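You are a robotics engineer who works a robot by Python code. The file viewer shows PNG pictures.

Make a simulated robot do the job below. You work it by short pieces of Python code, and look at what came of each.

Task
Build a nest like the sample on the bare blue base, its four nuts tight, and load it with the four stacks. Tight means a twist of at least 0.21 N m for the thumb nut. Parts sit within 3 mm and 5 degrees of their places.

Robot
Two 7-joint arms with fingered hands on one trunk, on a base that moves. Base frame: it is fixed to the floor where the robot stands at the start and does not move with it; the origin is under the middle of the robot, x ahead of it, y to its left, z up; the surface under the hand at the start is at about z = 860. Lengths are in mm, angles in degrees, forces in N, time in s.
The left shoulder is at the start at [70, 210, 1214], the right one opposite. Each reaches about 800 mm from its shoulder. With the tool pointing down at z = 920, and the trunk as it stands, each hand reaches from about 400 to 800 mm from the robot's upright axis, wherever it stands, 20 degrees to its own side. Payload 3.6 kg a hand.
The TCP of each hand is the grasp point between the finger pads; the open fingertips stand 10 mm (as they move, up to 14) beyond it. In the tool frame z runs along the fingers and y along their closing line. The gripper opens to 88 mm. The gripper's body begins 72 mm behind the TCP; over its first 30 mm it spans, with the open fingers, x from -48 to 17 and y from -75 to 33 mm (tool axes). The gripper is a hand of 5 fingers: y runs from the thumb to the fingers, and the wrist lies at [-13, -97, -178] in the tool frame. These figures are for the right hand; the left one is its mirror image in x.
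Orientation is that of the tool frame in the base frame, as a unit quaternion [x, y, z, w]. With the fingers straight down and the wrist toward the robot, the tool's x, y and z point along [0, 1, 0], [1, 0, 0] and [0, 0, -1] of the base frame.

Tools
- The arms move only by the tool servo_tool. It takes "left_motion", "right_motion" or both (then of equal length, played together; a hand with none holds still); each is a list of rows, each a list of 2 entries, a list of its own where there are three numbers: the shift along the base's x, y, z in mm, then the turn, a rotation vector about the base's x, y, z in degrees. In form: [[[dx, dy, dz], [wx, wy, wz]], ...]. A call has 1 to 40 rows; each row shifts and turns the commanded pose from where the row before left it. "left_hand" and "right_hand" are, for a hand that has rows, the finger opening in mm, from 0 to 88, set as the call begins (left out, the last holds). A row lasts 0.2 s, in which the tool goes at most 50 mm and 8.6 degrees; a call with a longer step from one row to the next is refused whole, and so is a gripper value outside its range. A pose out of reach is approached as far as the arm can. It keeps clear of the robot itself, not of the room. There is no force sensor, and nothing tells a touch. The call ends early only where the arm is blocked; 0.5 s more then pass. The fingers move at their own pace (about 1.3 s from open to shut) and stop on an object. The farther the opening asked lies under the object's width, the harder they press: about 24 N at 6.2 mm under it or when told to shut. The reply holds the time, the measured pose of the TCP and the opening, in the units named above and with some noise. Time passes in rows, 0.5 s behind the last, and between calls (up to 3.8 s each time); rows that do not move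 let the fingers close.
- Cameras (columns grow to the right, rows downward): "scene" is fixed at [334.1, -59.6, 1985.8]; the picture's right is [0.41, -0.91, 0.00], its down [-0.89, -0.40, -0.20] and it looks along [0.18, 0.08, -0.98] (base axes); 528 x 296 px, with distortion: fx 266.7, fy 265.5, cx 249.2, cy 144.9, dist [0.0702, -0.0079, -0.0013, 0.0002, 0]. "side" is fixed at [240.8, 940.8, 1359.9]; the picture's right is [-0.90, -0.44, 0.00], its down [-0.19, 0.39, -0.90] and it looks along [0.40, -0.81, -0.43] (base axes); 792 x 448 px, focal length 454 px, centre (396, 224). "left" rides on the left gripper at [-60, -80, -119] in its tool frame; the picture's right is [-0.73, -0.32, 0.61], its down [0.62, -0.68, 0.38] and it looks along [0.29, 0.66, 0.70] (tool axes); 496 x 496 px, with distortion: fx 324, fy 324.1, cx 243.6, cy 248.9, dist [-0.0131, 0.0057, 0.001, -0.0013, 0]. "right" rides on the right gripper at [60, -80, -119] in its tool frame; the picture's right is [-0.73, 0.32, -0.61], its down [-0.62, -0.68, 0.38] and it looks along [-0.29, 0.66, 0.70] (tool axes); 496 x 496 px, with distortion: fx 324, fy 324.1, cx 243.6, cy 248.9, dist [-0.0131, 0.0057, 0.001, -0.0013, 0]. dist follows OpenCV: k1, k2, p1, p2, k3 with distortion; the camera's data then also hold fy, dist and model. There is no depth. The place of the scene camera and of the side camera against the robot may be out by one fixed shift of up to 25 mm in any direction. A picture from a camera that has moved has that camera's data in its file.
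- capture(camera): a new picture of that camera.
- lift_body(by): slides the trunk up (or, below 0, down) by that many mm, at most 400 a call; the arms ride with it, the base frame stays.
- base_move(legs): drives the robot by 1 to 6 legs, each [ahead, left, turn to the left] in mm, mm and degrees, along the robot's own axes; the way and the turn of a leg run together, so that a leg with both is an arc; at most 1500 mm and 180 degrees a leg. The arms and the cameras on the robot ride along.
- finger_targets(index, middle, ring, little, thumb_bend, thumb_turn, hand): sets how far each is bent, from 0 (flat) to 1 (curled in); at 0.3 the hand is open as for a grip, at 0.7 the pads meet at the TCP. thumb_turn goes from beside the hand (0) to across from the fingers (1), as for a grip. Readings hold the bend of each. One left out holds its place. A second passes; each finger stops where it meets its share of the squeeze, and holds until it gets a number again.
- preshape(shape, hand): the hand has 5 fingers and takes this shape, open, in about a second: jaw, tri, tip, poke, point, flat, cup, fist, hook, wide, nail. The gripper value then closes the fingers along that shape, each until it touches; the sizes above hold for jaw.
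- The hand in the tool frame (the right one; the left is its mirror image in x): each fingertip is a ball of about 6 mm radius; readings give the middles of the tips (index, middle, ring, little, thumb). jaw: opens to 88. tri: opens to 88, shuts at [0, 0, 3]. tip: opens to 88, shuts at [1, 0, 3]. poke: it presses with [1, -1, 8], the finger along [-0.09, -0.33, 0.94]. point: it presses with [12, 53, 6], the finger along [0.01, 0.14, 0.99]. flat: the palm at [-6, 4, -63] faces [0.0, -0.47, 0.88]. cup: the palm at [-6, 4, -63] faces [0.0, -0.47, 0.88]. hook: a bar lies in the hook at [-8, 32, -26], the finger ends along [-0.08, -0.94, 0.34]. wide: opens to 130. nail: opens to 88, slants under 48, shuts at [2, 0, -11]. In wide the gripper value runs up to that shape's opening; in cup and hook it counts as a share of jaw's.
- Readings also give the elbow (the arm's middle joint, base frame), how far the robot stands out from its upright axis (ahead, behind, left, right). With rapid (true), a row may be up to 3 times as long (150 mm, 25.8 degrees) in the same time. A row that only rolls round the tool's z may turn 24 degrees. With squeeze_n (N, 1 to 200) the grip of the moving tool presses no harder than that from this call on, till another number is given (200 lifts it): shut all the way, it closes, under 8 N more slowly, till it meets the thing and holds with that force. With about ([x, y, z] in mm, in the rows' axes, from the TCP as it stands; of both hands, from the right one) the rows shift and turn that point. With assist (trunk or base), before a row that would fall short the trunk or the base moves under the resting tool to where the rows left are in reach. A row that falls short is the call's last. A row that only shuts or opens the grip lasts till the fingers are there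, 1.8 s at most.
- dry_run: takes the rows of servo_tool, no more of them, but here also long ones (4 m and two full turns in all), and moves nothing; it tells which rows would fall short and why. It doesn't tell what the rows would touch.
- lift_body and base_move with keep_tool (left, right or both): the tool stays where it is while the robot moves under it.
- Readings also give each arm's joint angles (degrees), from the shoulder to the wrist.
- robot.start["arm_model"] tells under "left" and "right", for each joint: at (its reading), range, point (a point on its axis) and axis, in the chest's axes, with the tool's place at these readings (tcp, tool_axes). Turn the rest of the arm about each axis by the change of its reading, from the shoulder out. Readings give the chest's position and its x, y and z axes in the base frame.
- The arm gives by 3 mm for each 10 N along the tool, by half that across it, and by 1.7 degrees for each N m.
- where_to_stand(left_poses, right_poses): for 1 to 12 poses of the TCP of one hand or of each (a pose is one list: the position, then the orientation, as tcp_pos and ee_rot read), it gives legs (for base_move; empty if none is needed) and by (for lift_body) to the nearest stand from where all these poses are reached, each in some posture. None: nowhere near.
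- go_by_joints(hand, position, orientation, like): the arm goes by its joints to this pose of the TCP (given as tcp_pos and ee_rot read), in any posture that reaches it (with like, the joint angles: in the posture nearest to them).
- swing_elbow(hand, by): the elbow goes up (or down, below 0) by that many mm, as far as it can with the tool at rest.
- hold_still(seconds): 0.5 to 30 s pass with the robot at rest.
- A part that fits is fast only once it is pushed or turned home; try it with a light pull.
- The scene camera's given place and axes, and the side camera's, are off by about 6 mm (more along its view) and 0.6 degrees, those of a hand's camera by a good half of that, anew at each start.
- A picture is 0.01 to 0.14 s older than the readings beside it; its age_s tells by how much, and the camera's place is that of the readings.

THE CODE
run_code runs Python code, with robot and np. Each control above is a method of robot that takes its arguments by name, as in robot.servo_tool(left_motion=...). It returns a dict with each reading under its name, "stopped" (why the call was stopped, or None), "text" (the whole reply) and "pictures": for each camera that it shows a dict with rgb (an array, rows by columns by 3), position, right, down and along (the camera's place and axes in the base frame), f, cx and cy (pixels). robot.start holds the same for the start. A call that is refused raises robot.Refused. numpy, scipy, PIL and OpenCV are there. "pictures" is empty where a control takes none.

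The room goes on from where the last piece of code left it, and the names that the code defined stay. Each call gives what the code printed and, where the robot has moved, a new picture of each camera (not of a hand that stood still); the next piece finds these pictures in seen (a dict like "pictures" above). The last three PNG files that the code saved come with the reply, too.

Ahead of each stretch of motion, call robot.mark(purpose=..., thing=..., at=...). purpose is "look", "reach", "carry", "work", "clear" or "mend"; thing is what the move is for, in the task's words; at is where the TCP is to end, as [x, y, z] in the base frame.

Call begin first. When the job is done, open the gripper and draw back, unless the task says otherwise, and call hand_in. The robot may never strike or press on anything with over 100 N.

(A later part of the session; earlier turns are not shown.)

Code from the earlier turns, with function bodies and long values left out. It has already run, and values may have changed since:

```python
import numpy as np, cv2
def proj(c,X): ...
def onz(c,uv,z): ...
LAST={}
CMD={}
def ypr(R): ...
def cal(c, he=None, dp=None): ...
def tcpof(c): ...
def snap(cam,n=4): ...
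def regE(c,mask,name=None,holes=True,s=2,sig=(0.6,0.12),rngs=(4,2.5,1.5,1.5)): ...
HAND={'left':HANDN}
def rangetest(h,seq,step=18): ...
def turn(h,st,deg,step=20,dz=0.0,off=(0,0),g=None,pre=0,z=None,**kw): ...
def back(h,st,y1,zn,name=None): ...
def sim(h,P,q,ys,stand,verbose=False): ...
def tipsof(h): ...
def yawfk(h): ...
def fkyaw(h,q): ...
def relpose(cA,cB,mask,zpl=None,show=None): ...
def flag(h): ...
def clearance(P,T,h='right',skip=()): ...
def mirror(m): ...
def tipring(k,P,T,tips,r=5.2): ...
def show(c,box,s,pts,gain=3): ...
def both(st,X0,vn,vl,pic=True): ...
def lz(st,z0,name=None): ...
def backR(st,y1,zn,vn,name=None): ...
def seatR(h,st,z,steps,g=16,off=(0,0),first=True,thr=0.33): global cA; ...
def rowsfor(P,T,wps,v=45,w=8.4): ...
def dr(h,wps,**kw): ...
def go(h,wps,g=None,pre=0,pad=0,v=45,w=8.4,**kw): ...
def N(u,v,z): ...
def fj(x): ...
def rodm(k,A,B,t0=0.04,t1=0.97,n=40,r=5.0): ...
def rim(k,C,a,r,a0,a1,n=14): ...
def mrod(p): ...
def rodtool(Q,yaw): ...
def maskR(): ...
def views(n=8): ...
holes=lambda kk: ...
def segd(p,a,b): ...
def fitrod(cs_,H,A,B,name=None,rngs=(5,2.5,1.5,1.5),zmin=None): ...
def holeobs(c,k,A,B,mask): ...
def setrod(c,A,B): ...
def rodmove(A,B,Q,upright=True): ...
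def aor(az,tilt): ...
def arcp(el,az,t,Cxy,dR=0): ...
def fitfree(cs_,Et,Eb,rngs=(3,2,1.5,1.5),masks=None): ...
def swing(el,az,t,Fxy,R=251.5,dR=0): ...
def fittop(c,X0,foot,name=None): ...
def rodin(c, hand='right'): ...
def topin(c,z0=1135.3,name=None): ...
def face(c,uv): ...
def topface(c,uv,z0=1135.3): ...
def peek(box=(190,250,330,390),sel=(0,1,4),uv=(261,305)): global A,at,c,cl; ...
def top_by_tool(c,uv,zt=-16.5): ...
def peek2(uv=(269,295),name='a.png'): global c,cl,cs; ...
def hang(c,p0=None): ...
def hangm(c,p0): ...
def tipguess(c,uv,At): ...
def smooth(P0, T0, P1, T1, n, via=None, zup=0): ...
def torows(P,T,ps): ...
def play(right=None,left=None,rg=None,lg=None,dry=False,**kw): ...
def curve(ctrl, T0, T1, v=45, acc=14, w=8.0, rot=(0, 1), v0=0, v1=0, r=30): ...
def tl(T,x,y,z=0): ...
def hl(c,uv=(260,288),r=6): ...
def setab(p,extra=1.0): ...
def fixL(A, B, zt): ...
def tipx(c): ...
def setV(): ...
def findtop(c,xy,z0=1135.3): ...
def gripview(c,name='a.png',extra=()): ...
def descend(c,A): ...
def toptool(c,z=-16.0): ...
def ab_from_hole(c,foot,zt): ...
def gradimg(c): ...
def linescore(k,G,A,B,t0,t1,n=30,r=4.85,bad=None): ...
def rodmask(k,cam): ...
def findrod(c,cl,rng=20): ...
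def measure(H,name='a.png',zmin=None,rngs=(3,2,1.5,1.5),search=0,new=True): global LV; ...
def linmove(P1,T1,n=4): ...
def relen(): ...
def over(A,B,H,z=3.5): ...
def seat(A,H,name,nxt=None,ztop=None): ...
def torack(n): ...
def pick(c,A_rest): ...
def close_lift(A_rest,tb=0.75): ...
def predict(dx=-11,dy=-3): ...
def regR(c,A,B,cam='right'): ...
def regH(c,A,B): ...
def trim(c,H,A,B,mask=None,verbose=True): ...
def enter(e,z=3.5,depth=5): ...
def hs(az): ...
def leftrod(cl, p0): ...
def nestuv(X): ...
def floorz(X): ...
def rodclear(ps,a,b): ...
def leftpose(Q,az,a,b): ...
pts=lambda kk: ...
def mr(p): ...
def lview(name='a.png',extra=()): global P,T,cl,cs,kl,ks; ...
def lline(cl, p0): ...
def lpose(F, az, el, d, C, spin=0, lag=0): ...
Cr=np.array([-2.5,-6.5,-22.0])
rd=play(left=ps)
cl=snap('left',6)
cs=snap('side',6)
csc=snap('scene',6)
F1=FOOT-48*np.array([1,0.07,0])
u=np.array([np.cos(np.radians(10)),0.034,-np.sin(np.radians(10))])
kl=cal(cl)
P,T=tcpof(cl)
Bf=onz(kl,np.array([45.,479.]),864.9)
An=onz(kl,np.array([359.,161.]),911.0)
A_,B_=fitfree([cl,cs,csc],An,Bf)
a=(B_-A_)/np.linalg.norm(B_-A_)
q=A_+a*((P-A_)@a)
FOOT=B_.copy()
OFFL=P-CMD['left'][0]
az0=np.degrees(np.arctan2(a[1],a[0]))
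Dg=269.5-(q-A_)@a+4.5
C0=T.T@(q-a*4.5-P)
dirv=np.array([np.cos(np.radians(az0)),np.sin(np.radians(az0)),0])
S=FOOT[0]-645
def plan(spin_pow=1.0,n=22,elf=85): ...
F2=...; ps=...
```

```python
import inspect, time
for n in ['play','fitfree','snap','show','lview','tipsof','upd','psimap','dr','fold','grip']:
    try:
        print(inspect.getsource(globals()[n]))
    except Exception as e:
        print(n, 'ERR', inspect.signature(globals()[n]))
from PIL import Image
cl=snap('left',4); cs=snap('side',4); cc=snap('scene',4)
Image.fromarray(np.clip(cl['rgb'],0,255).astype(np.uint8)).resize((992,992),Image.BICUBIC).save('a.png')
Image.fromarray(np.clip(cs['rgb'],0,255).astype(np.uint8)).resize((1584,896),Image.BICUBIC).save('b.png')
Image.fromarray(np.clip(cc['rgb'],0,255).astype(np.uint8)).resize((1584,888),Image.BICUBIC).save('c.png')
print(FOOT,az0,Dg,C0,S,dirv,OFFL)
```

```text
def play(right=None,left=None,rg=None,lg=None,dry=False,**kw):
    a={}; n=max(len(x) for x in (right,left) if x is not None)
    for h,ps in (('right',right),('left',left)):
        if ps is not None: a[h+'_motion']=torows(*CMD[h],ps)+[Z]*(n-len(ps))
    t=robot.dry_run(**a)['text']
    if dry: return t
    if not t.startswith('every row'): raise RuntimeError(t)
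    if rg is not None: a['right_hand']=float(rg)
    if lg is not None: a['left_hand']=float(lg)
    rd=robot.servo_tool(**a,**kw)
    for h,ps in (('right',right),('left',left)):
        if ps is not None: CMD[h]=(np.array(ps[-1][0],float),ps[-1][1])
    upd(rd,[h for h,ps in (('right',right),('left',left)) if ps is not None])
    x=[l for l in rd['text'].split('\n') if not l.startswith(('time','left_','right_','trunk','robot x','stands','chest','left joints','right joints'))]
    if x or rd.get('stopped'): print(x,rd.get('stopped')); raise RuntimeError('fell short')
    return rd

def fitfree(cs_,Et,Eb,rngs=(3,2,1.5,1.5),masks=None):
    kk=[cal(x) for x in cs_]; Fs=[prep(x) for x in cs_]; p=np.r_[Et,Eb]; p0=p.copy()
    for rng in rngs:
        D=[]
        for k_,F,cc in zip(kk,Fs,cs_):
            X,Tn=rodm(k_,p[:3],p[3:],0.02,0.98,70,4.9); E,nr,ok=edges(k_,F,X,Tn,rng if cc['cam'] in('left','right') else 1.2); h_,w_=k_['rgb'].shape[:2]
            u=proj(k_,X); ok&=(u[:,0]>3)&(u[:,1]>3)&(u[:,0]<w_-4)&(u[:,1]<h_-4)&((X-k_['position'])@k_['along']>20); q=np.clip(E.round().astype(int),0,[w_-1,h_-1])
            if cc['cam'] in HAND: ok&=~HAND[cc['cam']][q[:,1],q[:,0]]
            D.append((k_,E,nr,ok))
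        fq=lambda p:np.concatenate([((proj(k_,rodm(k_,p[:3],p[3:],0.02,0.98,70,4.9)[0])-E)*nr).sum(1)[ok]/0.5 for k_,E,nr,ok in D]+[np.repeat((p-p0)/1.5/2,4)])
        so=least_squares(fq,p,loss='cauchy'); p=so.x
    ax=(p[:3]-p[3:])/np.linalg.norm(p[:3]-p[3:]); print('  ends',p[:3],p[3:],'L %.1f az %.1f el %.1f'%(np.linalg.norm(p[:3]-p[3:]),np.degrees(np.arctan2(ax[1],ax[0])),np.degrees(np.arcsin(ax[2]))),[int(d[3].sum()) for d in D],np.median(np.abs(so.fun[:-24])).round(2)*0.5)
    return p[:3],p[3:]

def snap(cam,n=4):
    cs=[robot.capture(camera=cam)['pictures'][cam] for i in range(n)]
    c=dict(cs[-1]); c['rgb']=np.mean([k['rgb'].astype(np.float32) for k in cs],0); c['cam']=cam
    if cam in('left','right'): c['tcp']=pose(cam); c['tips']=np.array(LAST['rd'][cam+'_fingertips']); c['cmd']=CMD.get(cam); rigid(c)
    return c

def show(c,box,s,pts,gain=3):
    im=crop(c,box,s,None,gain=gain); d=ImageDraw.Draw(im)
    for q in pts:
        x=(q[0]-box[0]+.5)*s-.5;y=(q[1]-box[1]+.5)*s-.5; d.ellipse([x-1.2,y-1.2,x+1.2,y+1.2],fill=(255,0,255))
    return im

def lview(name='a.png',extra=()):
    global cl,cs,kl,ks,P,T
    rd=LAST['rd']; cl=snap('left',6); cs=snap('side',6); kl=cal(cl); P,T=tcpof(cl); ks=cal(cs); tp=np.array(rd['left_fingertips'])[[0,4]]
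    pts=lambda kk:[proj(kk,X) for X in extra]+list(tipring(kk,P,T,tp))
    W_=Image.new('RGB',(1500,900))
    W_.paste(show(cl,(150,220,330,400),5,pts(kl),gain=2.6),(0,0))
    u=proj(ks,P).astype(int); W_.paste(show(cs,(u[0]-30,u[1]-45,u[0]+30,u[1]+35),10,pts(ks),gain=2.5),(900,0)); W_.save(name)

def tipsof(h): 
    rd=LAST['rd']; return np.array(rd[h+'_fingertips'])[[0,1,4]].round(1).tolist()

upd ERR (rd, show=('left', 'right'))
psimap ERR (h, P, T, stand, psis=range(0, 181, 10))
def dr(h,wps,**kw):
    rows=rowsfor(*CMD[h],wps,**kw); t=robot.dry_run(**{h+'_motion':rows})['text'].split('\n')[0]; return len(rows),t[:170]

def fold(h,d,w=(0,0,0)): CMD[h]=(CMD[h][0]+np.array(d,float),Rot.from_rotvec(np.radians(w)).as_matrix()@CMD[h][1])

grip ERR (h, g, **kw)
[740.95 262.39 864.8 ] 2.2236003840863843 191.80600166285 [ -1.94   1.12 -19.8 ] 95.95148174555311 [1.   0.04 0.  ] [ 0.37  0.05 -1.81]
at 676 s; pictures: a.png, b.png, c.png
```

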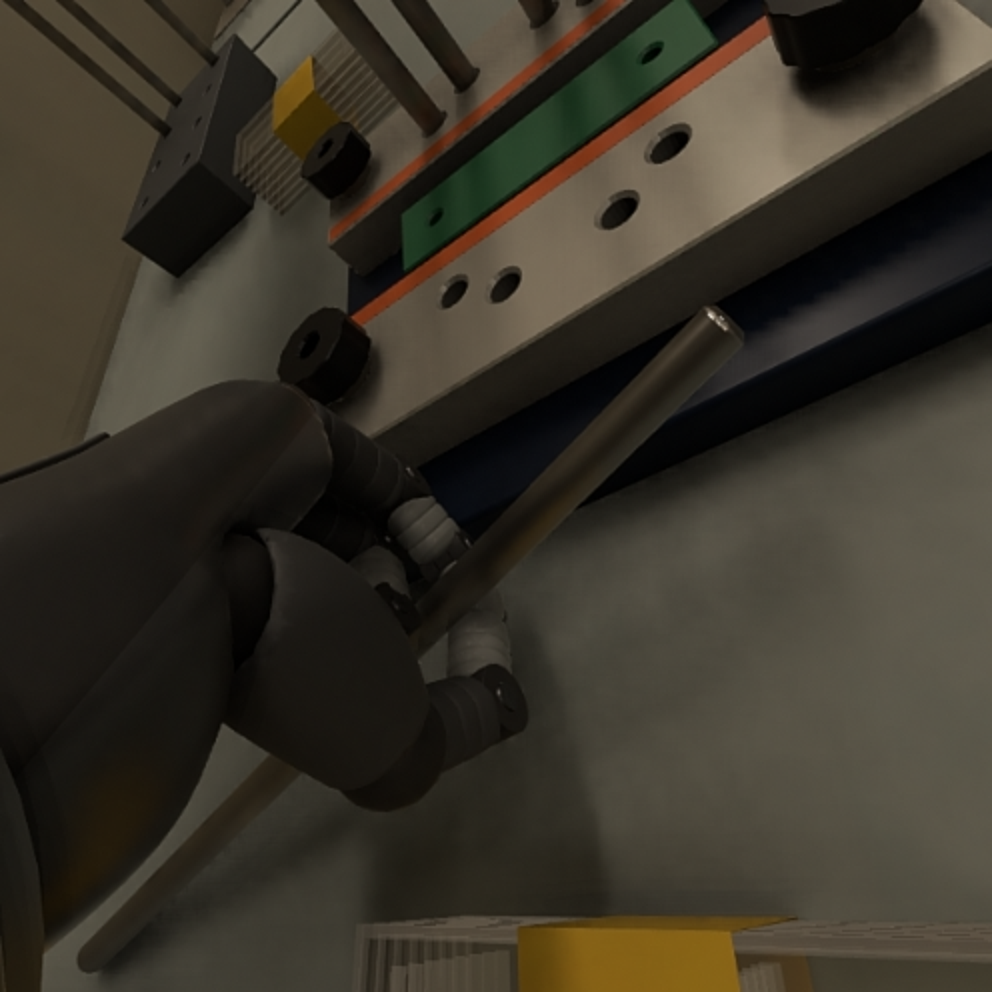

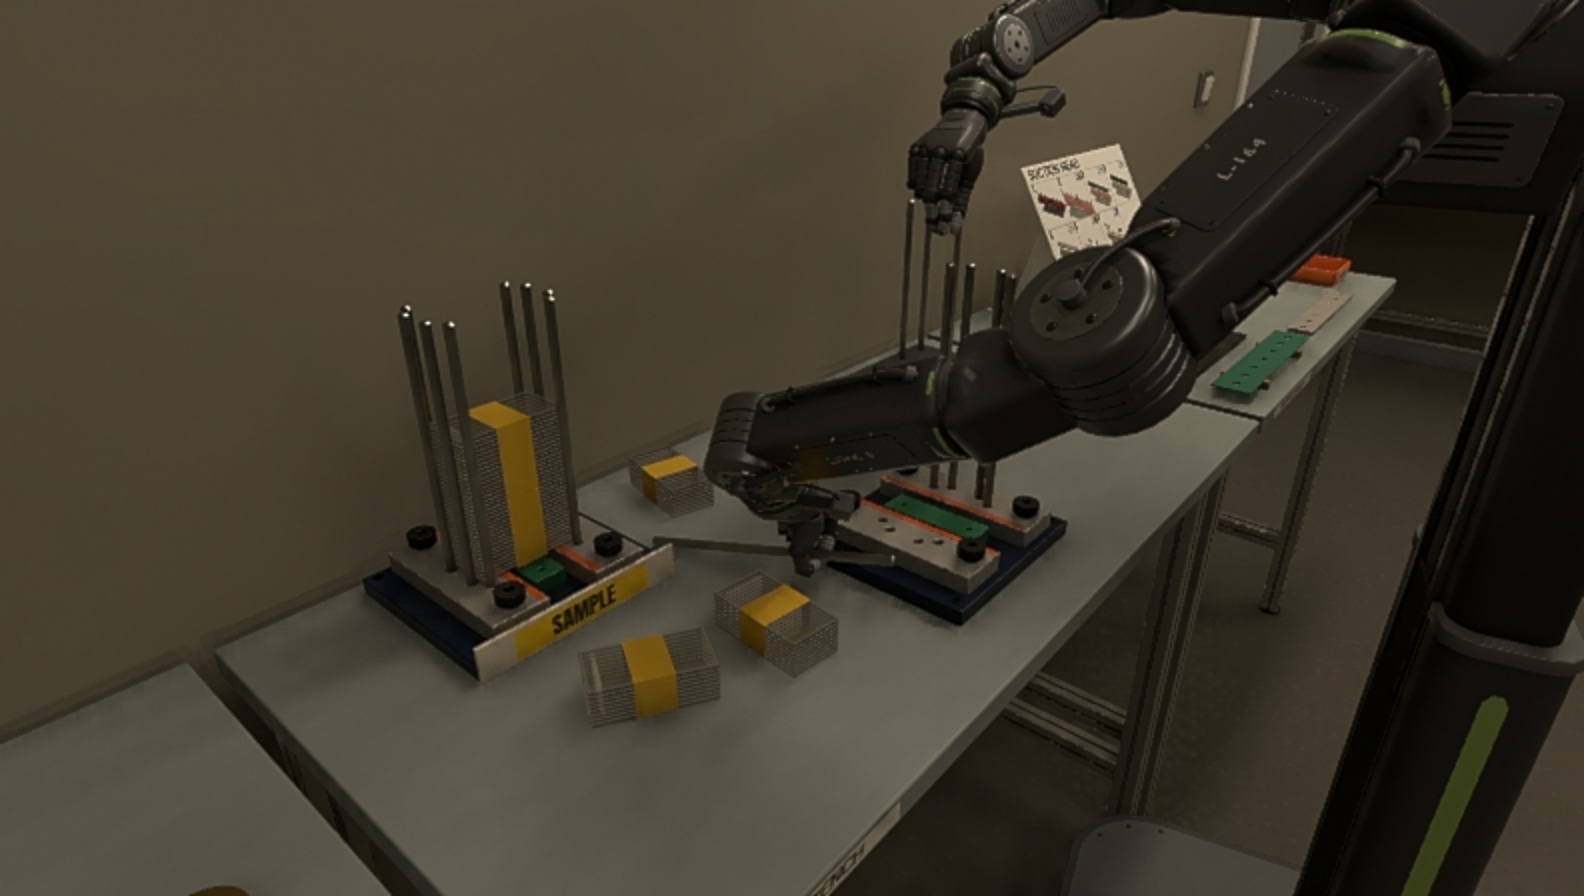

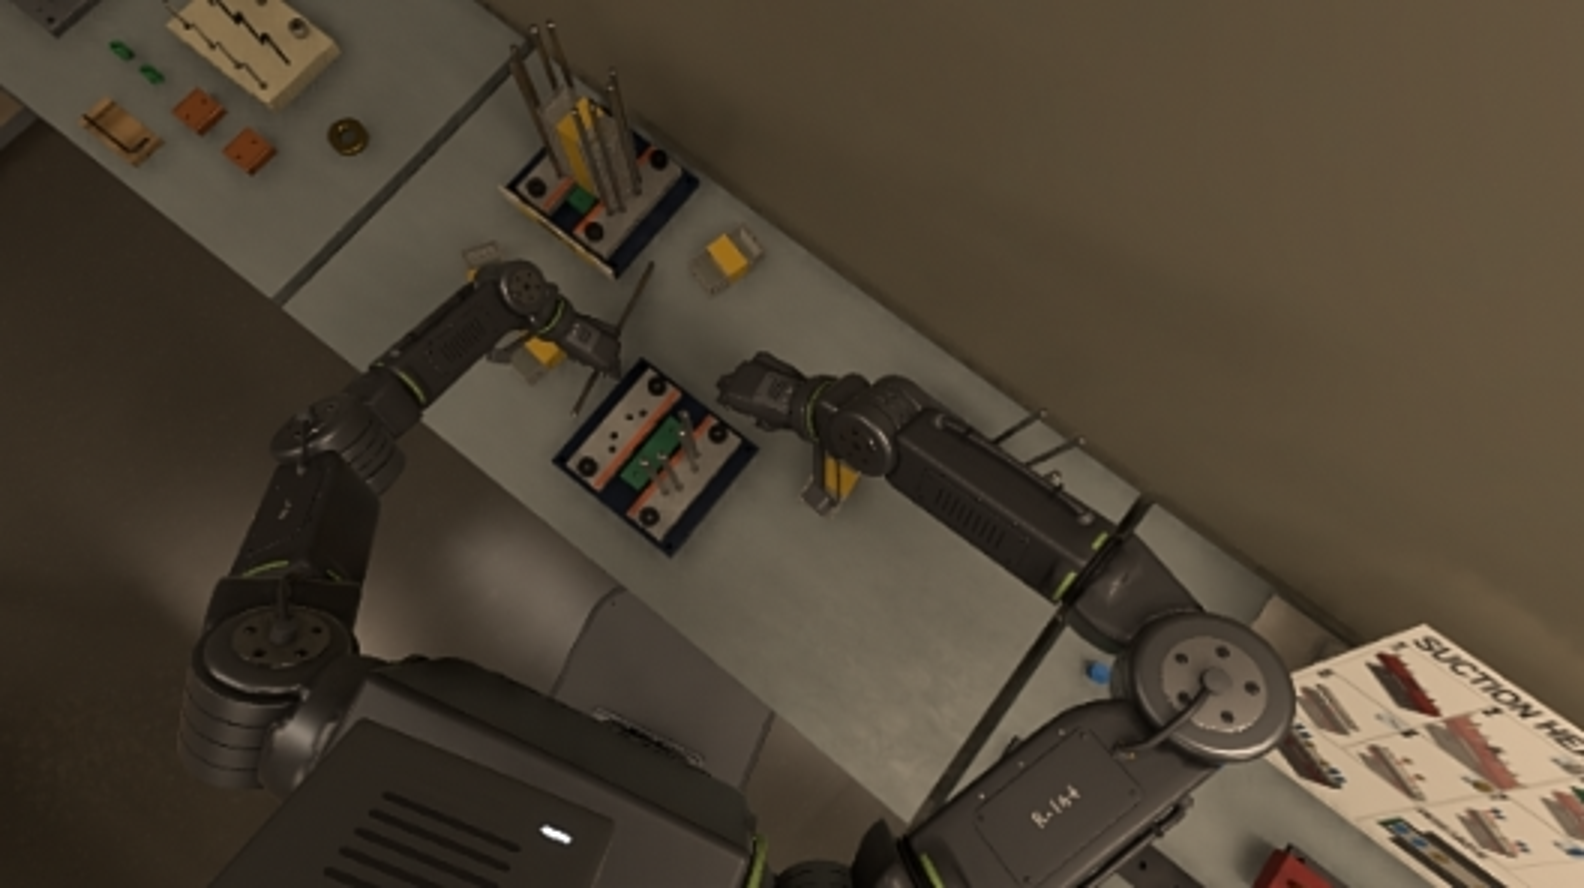

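```python
def plan2(S,spin_pow=1.0,azf=45,netf=90,elf=85,lagm=0,azpow=3,n=22,Cf=(-2.5,-12,-23)):
    ps=[]
    fs=(0.04,0.14,0.3,0.5,0.7,0.86,0.96,1.0) if S>50 else ((0.1,0.35,0.65,0.9,1.0) if S>0 else ())
    for f in fs:
        Q,R=lpose(FOOT-dirv*S*f+[0,4*f*S/96,0],az0-1.2*f*S/96,10.3,Dg,C0,lag=8-3*f); ps.append((Q-OFFL,R))
    F2=FOOT-dirv*S+[0,1.5*S/96,0]; a0=az0-2*S/96
    st=np.minimum(np.minimum(np.arange(1,n+1)*0.34,1),(n-np.arange(n))*0.17); s=np.cumsum(st)/st.sum()
    for t in s:
        el=10.3+(elf-10.3)*t; az=a0+(azf-a0)*t**azpow; net=a0+(netf-a0)*t**spin_pow
        Q,R=lpose(F2-[0,0,4.5*t*t],az,el,Dg,C0+(np.array(Cf)-C0)*t,spin=az-net,lag=5*(1-t)+lagm*np.sin(np.pi*t)); ps.append((Q-OFFL,R))
    return ps,F2
import itertools
for S_,sp,netf,lagm in itertools.product((96,70,50),(0.8,1.0,1.4),(90,),(0,10,-10)):
    ps,F2=plan2(S_,sp,45,netf,85,lagm)
    t=play(left=ps,dry=True).split('\n')[0]
    print(S_,sp,netf,lagm,t[:200])
```

```text
96 0.8 90 0 left hand would fall short: row 15, 16, 17, 19 (row 15: joint 5, 6 at its end (1 is at the shoulder); short by 5.0 mm and 3.0 degrees; another posture of the arm reaches the last pose; with assist the
96 0.8 90 10 left hand would fall short: row 17, 18 (row 17: joint 5, 6 at its end (1 is at the shoulder); short by 7.0 mm and 3.0 degrees; another posture of the arm reaches the last pose; with assist the robot l
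96 0.8 90 -10 left hand would fall short: row 14, 15, 16, 17, 18, 19, 20, 21, 22, 23 (row 14: joint 5, 6 at its end (1 is at the shoulder); short by 6.0 mm and 3.0 degrees; another posture of the arm reaches the la
96 1.0 90 0 left hand would fall short: row 16, 17, 18 (row 16: joint 5, 6 at its end (1 is at the shoulder); short by 5.0 mm and 2.0 degrees; another posture of the arm reaches the last pose; with assist the rob
96 1.0 90 10 left hand would fall short: row 20 (row 20: joint 5, 6 at its end (1 is at the shoulder); short by 16.0 mm and 6.0 degrees; another posture of the arm reaches the last pose; with assist the robot look
96 1.0 90 -10 left hand would fall short: row 15, 16, 17, 18, 20 (row 15: joint 5, 6 at its end (1 is at the shoulder); short by 11.0 mm and 5.0 degrees; another posture of the arm reaches the last pose; with assis
96 1.4 90 0 left hand would fall short: row 17, 18, 19, 20 (row 17: joint 5, 6 at its end (1 is at the shoulder); short by 4.0 mm and 2.0 degrees; another posture of the arm reaches the last pose; with assist the
96 1.4 90 10 left hand would fall short: row 22 (row 22: joint 5, 6 at its end (1 is at the shoulder); short by 17.0 mm and 7.0 degrees; another posture of the arm reaches the last pose; with assist the robot look
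96 1.4 90 -10 left hand would fall short: row 16, 17, 18, 19, 20 (row 16: joint 5, 6 at its end (1 is at the shoulder); short by 15.0 mm and 7.0 degrees; another posture of the arm reaches the last pose; with assis
70 0.8 90 0 left hand would fall short: row 14, 15, 16, 17, 19, 29 (row 14: joint 5, 6 at its end (1 is at the shoulder); short by 4.0 mm and 2.0 degrees; another posture of the arm reaches the last pose; with as
70 0.8 90 10 left hand would fall short: row 16, 17, 19, 20, 28, 30 (row 16: joint 5, 6 at its end (1 is at the shoulder); short by 15.0 mm and 6.0 degrees; another posture of the arm reaches the last pose; with a
70 0.8 90 -10 left hand would fall short: row 13, 14, 15, 16, 17, 18, 19, 20, 21, 22, 23, 24, 25, 26, 27, 28, 29, 30 (row 13: joint 5, 6 at its end (1 is at the shoulder); short by 4.0 mm and 2.0 degrees; another p
70 1.0 90 0 left hand would fall short: row 15, 16, 17, 18, 19, 21, 27, 28, 30 (row 15: joint 5, 6 at its end (1 is at the shoulder); short by 5.0 mm and 2.0 degrees; another posture of the arm reaches the last p
70 1.0 90 10 left hand would fall short: row 17, 18, 20 (row 17: joint 5, 6 at its end (1 is at the shoulder); short by 8.0 mm and 3.0 degrees; another posture of the arm reaches the last pose; with assist the rob
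70 1.0 90 -10 left hand would fall short: row 14, 15, 16, 17, 18, 19, 20, 29 (row 14: joint 5, 6 at its end (1 is at the shoulder); short by 7.0 mm and 4.0 degrees; another posture of the arm reaches the last pose;
70 1.4 90 0 left hand would fall short: row 16, 17, 18, 19, 20, 21, 23, 26, 30 (row 16: joint 5, 6 at its end (1 is at the shoulder); short by 6.0 mm and 2.0 degrees; another posture of the arm reaches the last p
70 1.4 90 10 left hand would fall short: row 19, 20, 22, 24 (row 19: joint 5, 6 at its end (1 is at the shoulder); short by 16.0 mm and 6.0 degrees; another posture of the arm reaches the last pose; with assist th
70 1.4 90 -10 left hand would fall short: row 15, 16, 17, 18, 19, 20, 21, 22, 25 (row 15: joint 5, 6 at its end (1 is at the shoulder); short by 12.0 mm and 6.0 degrees; another posture of the arm reaches the last 
50 0.8 90 0 left hand would fall short: row 11, 12, 13, 14, 15, 16, 17, 19, 21, 22, 23, 24, 25, 26 (row 11: joint 5, 6 at its end (1 is at the shoulder); short by 14.0 mm and 6.0 degrees; the last pose is in reac
50 0.8 90 10 left hand would fall short: row 12, 13, 14, 15, 17, 19, 20, 21, 22, 23, 24, 25, 26 (row 12: joint 5, 6 at its end (1 is at the shoulder); short by 14.0 mm and 5.0 degrees; another posture of the arm r
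50 0.8 90 -10 left hand would fall short: row 10, 11, 12, 13, 14, 15, 16, 17, 19, 21, 22, 23, 25 (row 10: joint 5, 6 at its end (1 is at the shoulder); short by 12.0 mm and 6.0 degrees; another posture of the arm r
50 1.0 90 0 left hand would fall short: row 12, 13, 14, 15, 16, 17, 19, 20, 22, 23, 24, 25, 26 (row 12: joint 5, 6 at its end (1 is at the shoulder); short by 15.0 mm and 6.0 degrees; another posture of the arm r
50 1.0 90 10 left hand would fall short: row 13, 14, 15, 16, 17, 19, 20, 21, 22, 23, 24, 25, 26 (row 13: joint 5, 6 at its end (1 is at the shoulder); short by 11.0 mm and 4.0 degrees; another posture of the arm r
50 1.0 90 -10 left hand would fall short: row 10, 11, 12, 13, 14, 15, 16, 17, 18, 20, 22, 24, 26 (row 10: joint 6 at its end (1 is at the shoulder); short by 5.0 mm and 2.0 degrees; another posture of the arm reach
50 1.4 90 0 left hand would fall short: row 13, 14, 15, 16, 17, 18, 19, 20, 21, 22, 24, 27 (row 13: joint 5, 6 at its end (1 is at the shoulder); short by 13.0 mm and 5.0 degrees; another posture of the arm reach
50 1.4 90 10 left hand would fall short: row 14, 15, 16, 17, 18, 19, 20, 22, 23, 24, 25 (row 14: joint 5, 6 at its end (1 is at the shoulder); short by 6.0 mm and 2.0 degrees; another posture of the arm reaches th
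50 1.4 90 -10 left hand would fall short: row 11, 12, 13, 14, 15, 16, 17, 18, 19, 20, 22, 25 (row 11: joint 5, 6 at its end (1 is at the shoulder); short by 7.0 mm and 3.0 degrees; another posture of the arm reache
at 676 s; pictures: scene, side
```

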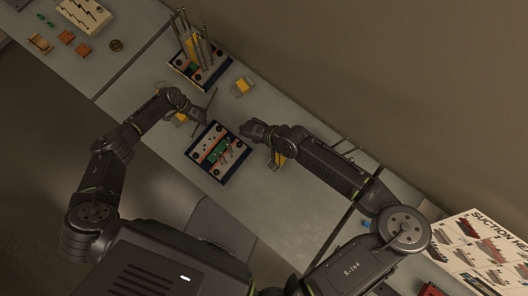

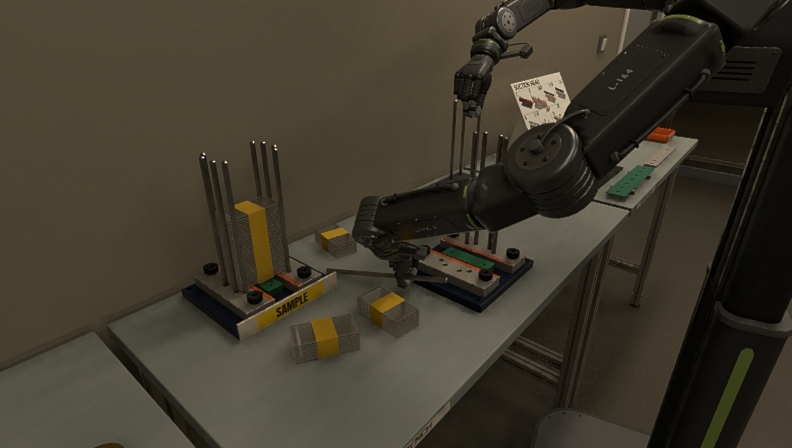

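```python
print(LAST['rd']['left_joints'] if 'left_joints' in LAST['rd'] else LAST['rd'].keys())
print([ (j['range']) for j in robot.start['arm_model']['left']['joints']] if 'joints' in robot.start['arm_model']['left'] else robot.start['arm_model']['left'])
t0=time.time(); OKS=[]
for S_,sp,azp,lagm in itertools.product((96,115),(0.5,0.7,0.9),(1,3),(0,8,14)):
    ps,F2=plan2(S_,sp,45,90,85,lagm,azp)
    try: t=play(left=ps,dry=True).split('\n')[0]
    except robot.Refused as e: t='refused '+str(e)
    print(S_,sp,azp,lagm,t[:140].replace('left hand would fall short: ',''))
print(time.time()-t0)
```

```text
dict_keys(['stopped', 'text', 'time', 'left_tcp_pos', 'left_ee_rot', 'left_finger_gap', 'left_shape', 'left_bend', 'left_fingertips', 'left_joint angles', 'left_elbow', 'right_tcp_pos', 'right_ee_rot', 'right_finger_gap', 'right_shape', 'right_bend', 'right_fingertips', 'right_joint angles', 'right_elbow', "left joints allow a turn about the tool's z of", 'trunk travel left (down, up)', 'robot x, y, heading', 'stands out', 'chest position', 'chest axes', 'pictures'])
{'at': [113.0, 54.37, -93.93, 119.8, 75.1, -80.89, 66.98], 'range': [[-66.0, 170.0], [-23.0, 147.0], [-147.0, 147.0], [2.0, 144.0], [-164.0, 164.0], [-81.0, 81.0], [-172.0, 172.0]], 'point': [[67.5, 142.8, 0.2], [67.5, 210.7, 0.2], [116.8, 285.5, 21.2], [254.3, 443.2, 77.7], [316.7, 370.7, 97.3], [396.8, 190.8, 118.7], [430.1, 190.8, 74.9]], 'axis': [[0.0, -1.0, 0.0003], [-0.3927, 0.0003, 0.9197], [-0.5357, -0.8129, -0.2285], [0.3405, 0.0396, -0.9394], [-0.4044, 0.9082, -0.1082], [-0.7328, -0.3925, -0.5558], [-0.6044, 0.0002, 0.7967]], 'slides': [False, False, False, False, False, False, False], 'tcp': [494.3, 178.1, -58.8], 'tool_axes': [[-0.0012, 1.0, -0.0011], [1.0, 0.0012, 0.0032], [0.0032, -0.0011, -1.0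]]}
96 0.5 1 0 every row is in reach
96 0.5 1 8 every row is in reach
96 0.5 1 14 every row is in reach
96 0.5 3 0 row 13, 14, 15, 16, 17, 18, 19, 20, 21, 22, 23, 24, 25, 26, 27 (row 13: joint 5, 6 at its end (1 is at the shoul
96 0.5 3 8 row 13, 14, 15, 16, 17, 18, 19, 20, 21, 22, 23 (row 13: joint 5, 6 at its end (1 is at the shoulder); short by 7
96 0.5 3 14 row 13, 14, 15, 16, 17, 18, 19, 20, 21, 22, 23, 24, 25, 26 (row 13: joint 5, 6 at its end (1 is at the shoulder)
96 0.7 1 0 every row is in reach
96 0.7 1 8 every row is in reach
96 0.7 1 14 every row is in reach
96 0.7 3 0 row 15, 16, 17 (row 15: joint 5, 6 at its end (1 is at the shoulder); short by 14.0 mm and 6.0 degrees; another 
96 0.7 3 8 row 15, 16, 17 (row 15: joint 5, 6 at its end (1 is at the shoulder); short by 4.0 mm and 2.0 degrees; another p
96 0.7 3 14 row 16, 17, 18 (row 16: joint 5, 6 at its end (1 is at the shoulder); short by 6.0 mm and 2.0 degrees; another p
96 0.9 1 0 every row is in reach
96 0.9 1 8 every row is in reach
96 0.9 1 14 every row is in reach
96 0.9 3 0 row 16, 17, 19 (row 16: joint 5, 6 at its end (1 is at the shoulder); short by 12.0 mm and 5.0 degrees; another 
96 0.9 3 8 row 18 (row 18: joint 5, 6 at its end (1 is at the shoulder); short by 16.0 mm and 6.0 degrees; another posture 
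96 0.9 3 14 row 19 (row 19: joint 5, 6 at its end (1 is at the shoulder); short by 14.0 mm and 5.0 degrees; another posture 
115 0.5 1 0 every row is in reach
115 0.5 1 8 every row is in reach
115 0.5 1 14 every row is in reach
115 0.5 3 0 row 13, 14, 15, 16, 17, 18, 19, 20, 21, 22 (row 13: joint 5, 6 at its end (1 is at the shoulder); short by 6.0 m
115 0.5 3 8 row 14, 15, 16, 17, 18, 19, 20, 21, 22 (row 14: joint 5, 6 at its end (1 is at the shoulder); short by 14.0 mm a
115 0.5 3 14 row 14, 15, 16, 17, 18, 19, 20, 21, 22 (row 14: joint 5, 6 at its end (1 is at the shoulder); short by 12.0 mm a
115 0.7 1 0 every row is in reach
115 0.7 1 8 every row is in reach
115 0.7 1 14 every row is in reach
115 0.7 3 0 row 15, 16, 18 (row 15: joint 5, 6 at its end (1 is at the shoulder); short by 5.0 mm and 3.0 degrees; another p
115 0.7 3 8 row 17, 18 (row 17: joint 5, 6 at its end (1 is at the shoulder); short by 15.0 mm and 6.0 degrees; another post
115 0.7 3 14 row 17, 18 (row 17: joint 5, 6 at its end (1 is at the shoulder); short by 7.0 mm and 3.0 degrees; another postu
115 0.9 1 0 every row is in reach
115 0.9 1 8 every row is in reach
115 0.9 1 14 every row is in reach
115 0.9 3 0 row 17, 20 (row 17: joint 5, 6 at its end (1 is at the shoulder); short by 13.0 mm and 5.0 degrees; another post
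115 0.9 3 8 every row is in reach
115 0.9 3 14 every row is in reach
7.0361504554748535
at 676 s; pictures: scene, side
```

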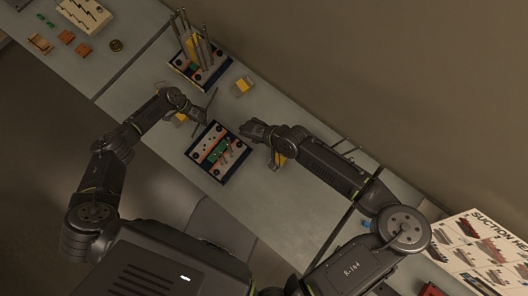

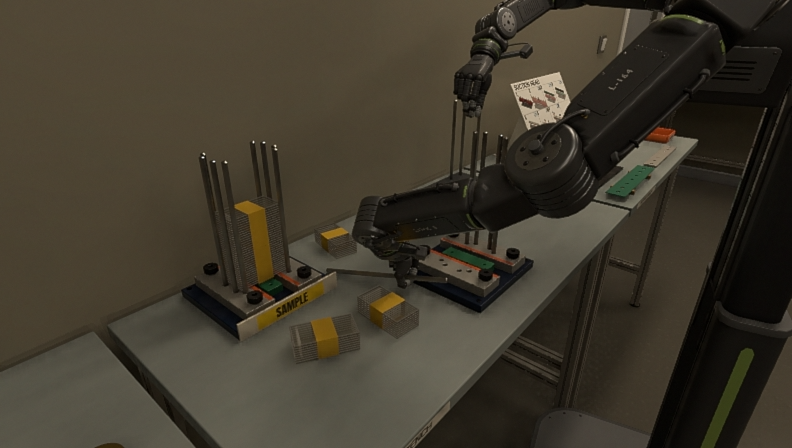

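```python
print(LAST['rd']['left_joint angles'],LAST['rd']['left_fingertips'],LAST['rd']['left_bend'])
ps,F2=plan2(96,0.9,45,90,85,0,1)
print(F2)
np.set_printoptions(precision=0,suppress=True)
for i,(Q,R) in enumerate(ps):
    cam=Q+R@[-60,-80,-119]; w=Q+R@[13,-97,-178]; lit=Q+R@[40,35,-30]; lit2=Q+R@[48,35,-60]; th=Q+R@[0,-45,-40]
    print(i,Q,'cam',cam,'wr',w,'little',lit,lit2,'thumb',th, 'v',np.array(nestuv(lit))[:2])
np.set_printoptions(precision=2)
```

```text
[33.1, 34.7, -46.0, 52.4, 92.4, -67.3, -96.0] [[-4.2, 1.9, -9.9], [7.0, -2.3, -46.8], [21.2, -5.0, -53.0], [30.2, -5.7, -56.6], [-0.8, -5.0, -11.6]] [0.76, 0.99, 1.0, 1.0, 0.55, 1.0]
[645.02 260.17 864.8 ]
0 [549. 256. 881.] cam [ 491.  334. 1002.] wr [ 566.  354. 1058.] little [592. 223. 909.] [601. 223. 939.] thumb [549. 301. 921.] v [[ 89. 118.]]
1 [540. 257. 881.] cam [ 482.  335. 1003.] wr [ 557.  354. 1058.] little [582. 223. 909.] [592. 224. 939.] thumb [540. 302. 921.] v [[ 80. 116.]]
2 [524. 257. 881.] cam [ 468.  336. 1003.] wr [ 544.  355. 1058.] little [567. 224. 909.] [576. 224. 938.] thumb [525. 302. 921.] v [[ 65. 113.]]
3 [505. 258. 881.] cam [ 450.  337. 1004.] wr [ 527.  356. 1058.] little [547. 224. 908.] [557. 225. 938.] thumb [506. 303. 921.] v [[ 46. 109.]]
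4 [485. 259. 881.] cam [ 433.  338. 1004.] wr [ 509.  357. 1058.] little [528. 225. 908.] [538. 225. 937.] thumb [487. 304. 921.] v [[ 27. 104.]]
5 [470. 260. 881.] cam [ 418.  339. 1005.] wr [ 496.  357. 1057.] little [513. 226. 908.] [523. 226. 937.] thumb [472. 305. 921.] v [[ 12. 101.]]
6 [460. 260. 881.] cam [ 409.  339. 1005.] wr [ 487.  358. 1057.] little [503. 226. 907.] [514. 226. 936.] thumb [463. 305. 921.] v [[ 2. 99.]]
7 [456. 260. 881.] cam [ 406.  339. 1005.] wr [ 484.  358. 1057.] little [499. 226. 907.] [510. 226. 936.] thumb [459. 305. 921.] v [[-1. 98.]]
8 [456. 257. 885.] cam [ 409.  340. 1008.] wr [ 488.  360. 1058.] little [500. 224. 912.] [512. 225. 940.] thumb [460. 303. 924.] v [[ 0. 96.]]
9 [458. 250. 894.] cam [ 413.  337. 1016.] wr [ 494.  362. 1060.] little [504. 220. 920.] [517. 222. 948.] thumb [462. 298. 930.] v [[ 5. 93.]]
10 [461. 241. 907.] cam [ 420.  332. 1026.] wr [ 502.  364. 1064.] little [510. 214. 931.] [525. 219. 958.] thumb [465. 291. 940.] v [[12. 89.]]
11 [465. 232. 920.] cam [ 428.  328. 1037.] wr [ 510.  366. 1066.] little [518. 209. 942.] [534. 217. 967.] thumb [468. 284. 950.] v [[21. 87.]]
12 [471. 223. 933.] cam [ 436.  323. 1047.] wr [ 517.  368. 1068.] little [526. 205. 952.] [543. 215. 976.] thumb [473. 277. 960.] v [[30. 85.]]
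13 [478. 216. 945.] cam [ 444.  320. 1056.] wr [ 524.  370. 1069.] little [535. 202. 962.] [553. 214. 984.] thumb [478. 271. 969.] v [[40. 84.]]
14 [487. 209. 958.] cam [ 452.  317. 1064.] wr [ 529.  372. 1070.] little [545. 199. 971.] [564. 214. 991.] thumb [485. 265. 978.] v [[50. 84.]]
15 [496. 203. 969.] cam [ 461.  314. 1072.] wr [ 535.  375. 1070.] little [556. 198. 979.] [575. 215. 997.] thumb [492. 260. 987.] v [[61. 85.]]
16 [507. 198. 980.] cam [ 470.  312. 1079.] wr [ 539.  378. 1069.] little [567. 198. 987.] [ 586.  217. 1003.] thumb [499. 256. 995.] v [[72. 87.]]
17 [518. 194. 991.] cam [ 480.  311. 1086.] wr [ 543.  380. 1068.] little [579. 198. 993.] [ 597.  219. 1007.] thumb [ 507.  252. 1003.] v [[83. 91.]]
18 [ 530.  192. 1001.] cam [ 489.  311. 1092.] wr [ 546.  383. 1067.] little [ 591.  200. 1000.] [ 608.  223. 1011.] thumb [ 516.  249. 1011.] v [[94. 96.]]
19 [ 543.  190. 1010.] cam [ 498.  311. 1097.] wr [ 548.  386. 1065.] little [ 603.  203. 1005.] [ 619.  228. 1014.] thumb [ 526.  247. 1018.] v [[105. 101.]]
20 [ 557.  191. 1019.] cam [ 507.  313. 1101.] wr [ 550.  389. 1063.] little [ 615.  207. 1009.] [ 629.  233. 1016.] thumb [ 535.  247. 1024.] v [[115. 108.]]
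21 [ 570.  192. 1026.] cam [ 517.  315. 1105.] wr [ 551.  391. 1060.] little [ 626.  212. 1012.] [ 639.  240. 1017.] thumb [ 545.  247. 1030.] v [[125. 116.]]
22 [ 584.  195. 1033.] cam [ 526.  318. 1108.] wr [ 552.  394. 1057.] little [ 638.  218. 1015.] [ 649.  247. 1018.] thumb [ 555.  248. 1035.] v [[135. 125.]]
23 [ 598.  199. 1038.] cam [ 534.  321. 1110.] wr [ 552.  397. 1054.] little [ 649.  225. 1016.] [ 658.  255. 1017.] thumb [ 565.  250. 1040.] v [[144. 134.]]
24 [ 612.  205. 1043.] cam [ 542.  326. 1112.] wr [ 552.  399. 1051.] little [ 659.  233. 1017.] [ 666.  264. 1016.] thumb [ 575.  253. 1044.] v [[152. 145.]]
25 [ 623.  211. 1046.] cam [ 549.  330. 1112.] wr [ 551.  401. 1048.] little [ 667.  241. 1017.] [ 672.  272. 1014.] thumb [ 584.  256. 1046.] v [[158. 154.]]
26 [ 632.  216. 1048.] cam [ 554.  334. 1113.] wr [ 550.  402. 1046.] little [ 674.  248. 1016.] [ 677.  278. 1012.] thumb [ 590.  260. 1048.] v [[162. 162.]]
27 [ 639.  221. 1049.] cam [ 558.  337. 1112.] wr [ 549.  403. 1044.] little [ 678.  253. 1015.] [ 680.  283. 1010.] thumb [ 595.  262. 1049.] v [[165. 168.]]
28 [ 643.  224. 1050.] cam [ 560.  340. 1112.] wr [ 549.  404. 1043.] little [ 681.  256. 1015.] [ 682.  287. 1009.] thumb [ 598.  264. 1049.] v [[167. 172.]]
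29 [ 645.  225. 1050.] cam [ 561.  341. 1112.] wr [ 549.  404. 1042.] little [ 682.  258. 1014.] [ 683.  288. 1008.] thumb [ 600.  265. 1050.] v [[168. 174.]]
at 676 s; pictures: none, as the robot has not moved
```

```python
robot.mark(purpose='mend',thing='rod',at=ps[7][0].round(0).tolist())
rd=play(left=ps[:8])
cl=snap('left',6); cs=snap('side',6); cc=snap('scene',6)
regE(cl,HAND['left'],sig=(1.5,0.2),rngs=(3,2,1.5,1.5))
P,T=tcpof(cl); print(P,ypr(T))
u=P+T@C0-F2; u/=np.linalg.norm(u); Et=F2+u*269.5
kl=cal(cl); ks=cal(cs)
show(cl,(0,0,496,496),2,[proj(kl,F2),proj(kl,Et)],gain=2.5).save('a.png')
q=proj(ks,P).astype(int); show(cs,(q[0]-90,q[1]-50,q[0]+70,q[1]+40),8,[proj(ks,F2),proj(ks,Et)],gain=2.2).save('b.png')
```

```text
t=678.1 left pos [457.4 262.2 880.4] ypr [-88.75   0.17  -5.16] gap 0.4 err [ 1.3  1.8 -0.6] rot [-0.17 -0.14  0.25]
  regE dp [-0.68 -0.28 -0.64  0.17 -0.05  0.12] n 170 med 0.21
[456.17 260.71 880.14] [-88.67   0.13  -4.98]
at 678 s; pictures: scene, left, side, a.png, b.png
```

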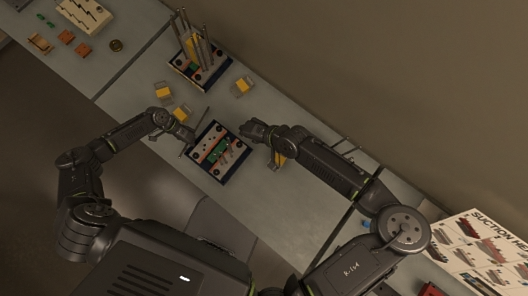

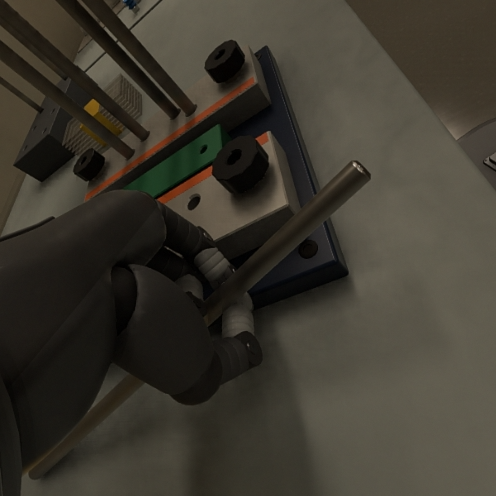

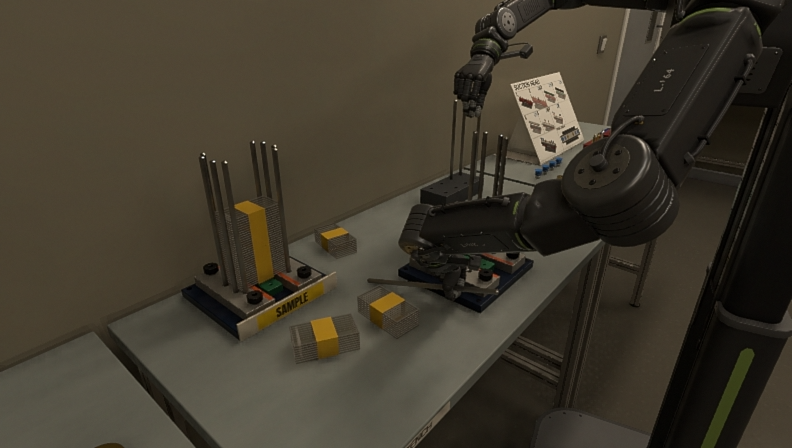

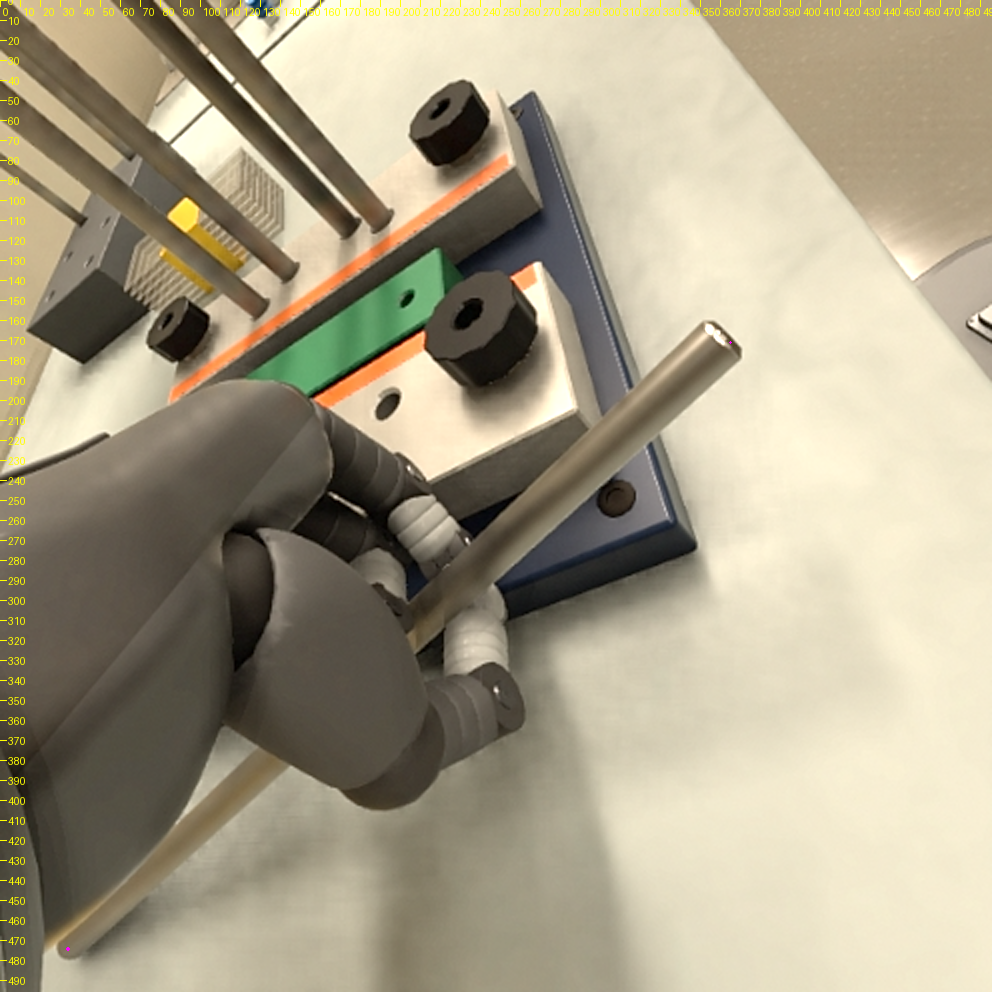

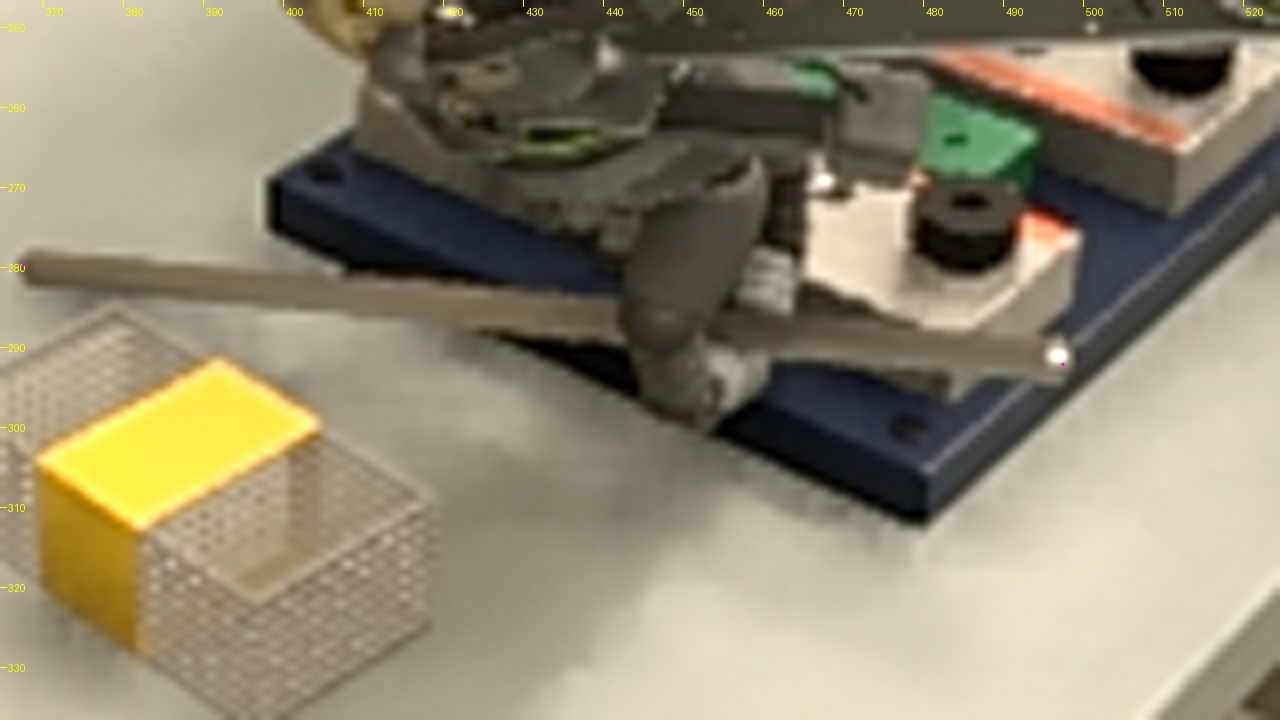

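```python
robot.mark(purpose='mend',thing='rod',at=ps[-1][0].round(0).tolist())
rd=play(left=ps[8:18])
def rview(Cg,F):
    global cl,cs,cc,P,T,Et,kl,ks
    cl=snap('left',6); cs=snap('side',6); cc=snap('scene',6)
    P,T=tcpof(cl); print(P,ypr(T),tipsof('left'))
    u=P+T@Cg-F; u/=np.linalg.norm(u); Et=F+u*269.5
    kl=cal(cl); ks=cal(cs); kc=cal(cc)
    pts=[F+(Et-F)*t for t in np.linspace(0,1,11)]
    show(cl,(0,0,496,496),2,[proj(kl,X) for X in pts],gain=2.5).save('a.png')
    q=proj(ks,(F+Et)/2).astype(int); W_=Image.new('RGB',(1500,900)); W_.paste(show(cs,(q[0]-65,q[1]-75,q[0]+65,q[1]+75),6,[proj(ks,X) for X in pts],gain=2.2),(0,0))
    q=proj(kc,(F+Et)/2).astype(int); W_.paste(show(cc,(q[0]-40,q[1]-45,q[0]+40,q[1]+45),9,[proj(kc,X) for X in pts],gain=2.2),(780,0)); W_.save('b.png')
rview(C0+(np.array([-2.5,-12,-23])-C0)*0.48,F2-[0,0,1])
```

```text
t=680.7 left pos [518.5 197.8 989.6] ypr [-67.6   24.89 -44.02] gap 0.4 err [ 0.5  3.7 -1.4] rot [0.15 0.07 0.27]
[517.38 196.54 989.58] [-67.71  25.   -44.07] [[-4.9, 1.7, -11.5], [7.3, -1.3, -49.2], [-0.9, -5.7, -11.4]]
at 681 s; pictures: scene, left, side, a.png, b.png
```

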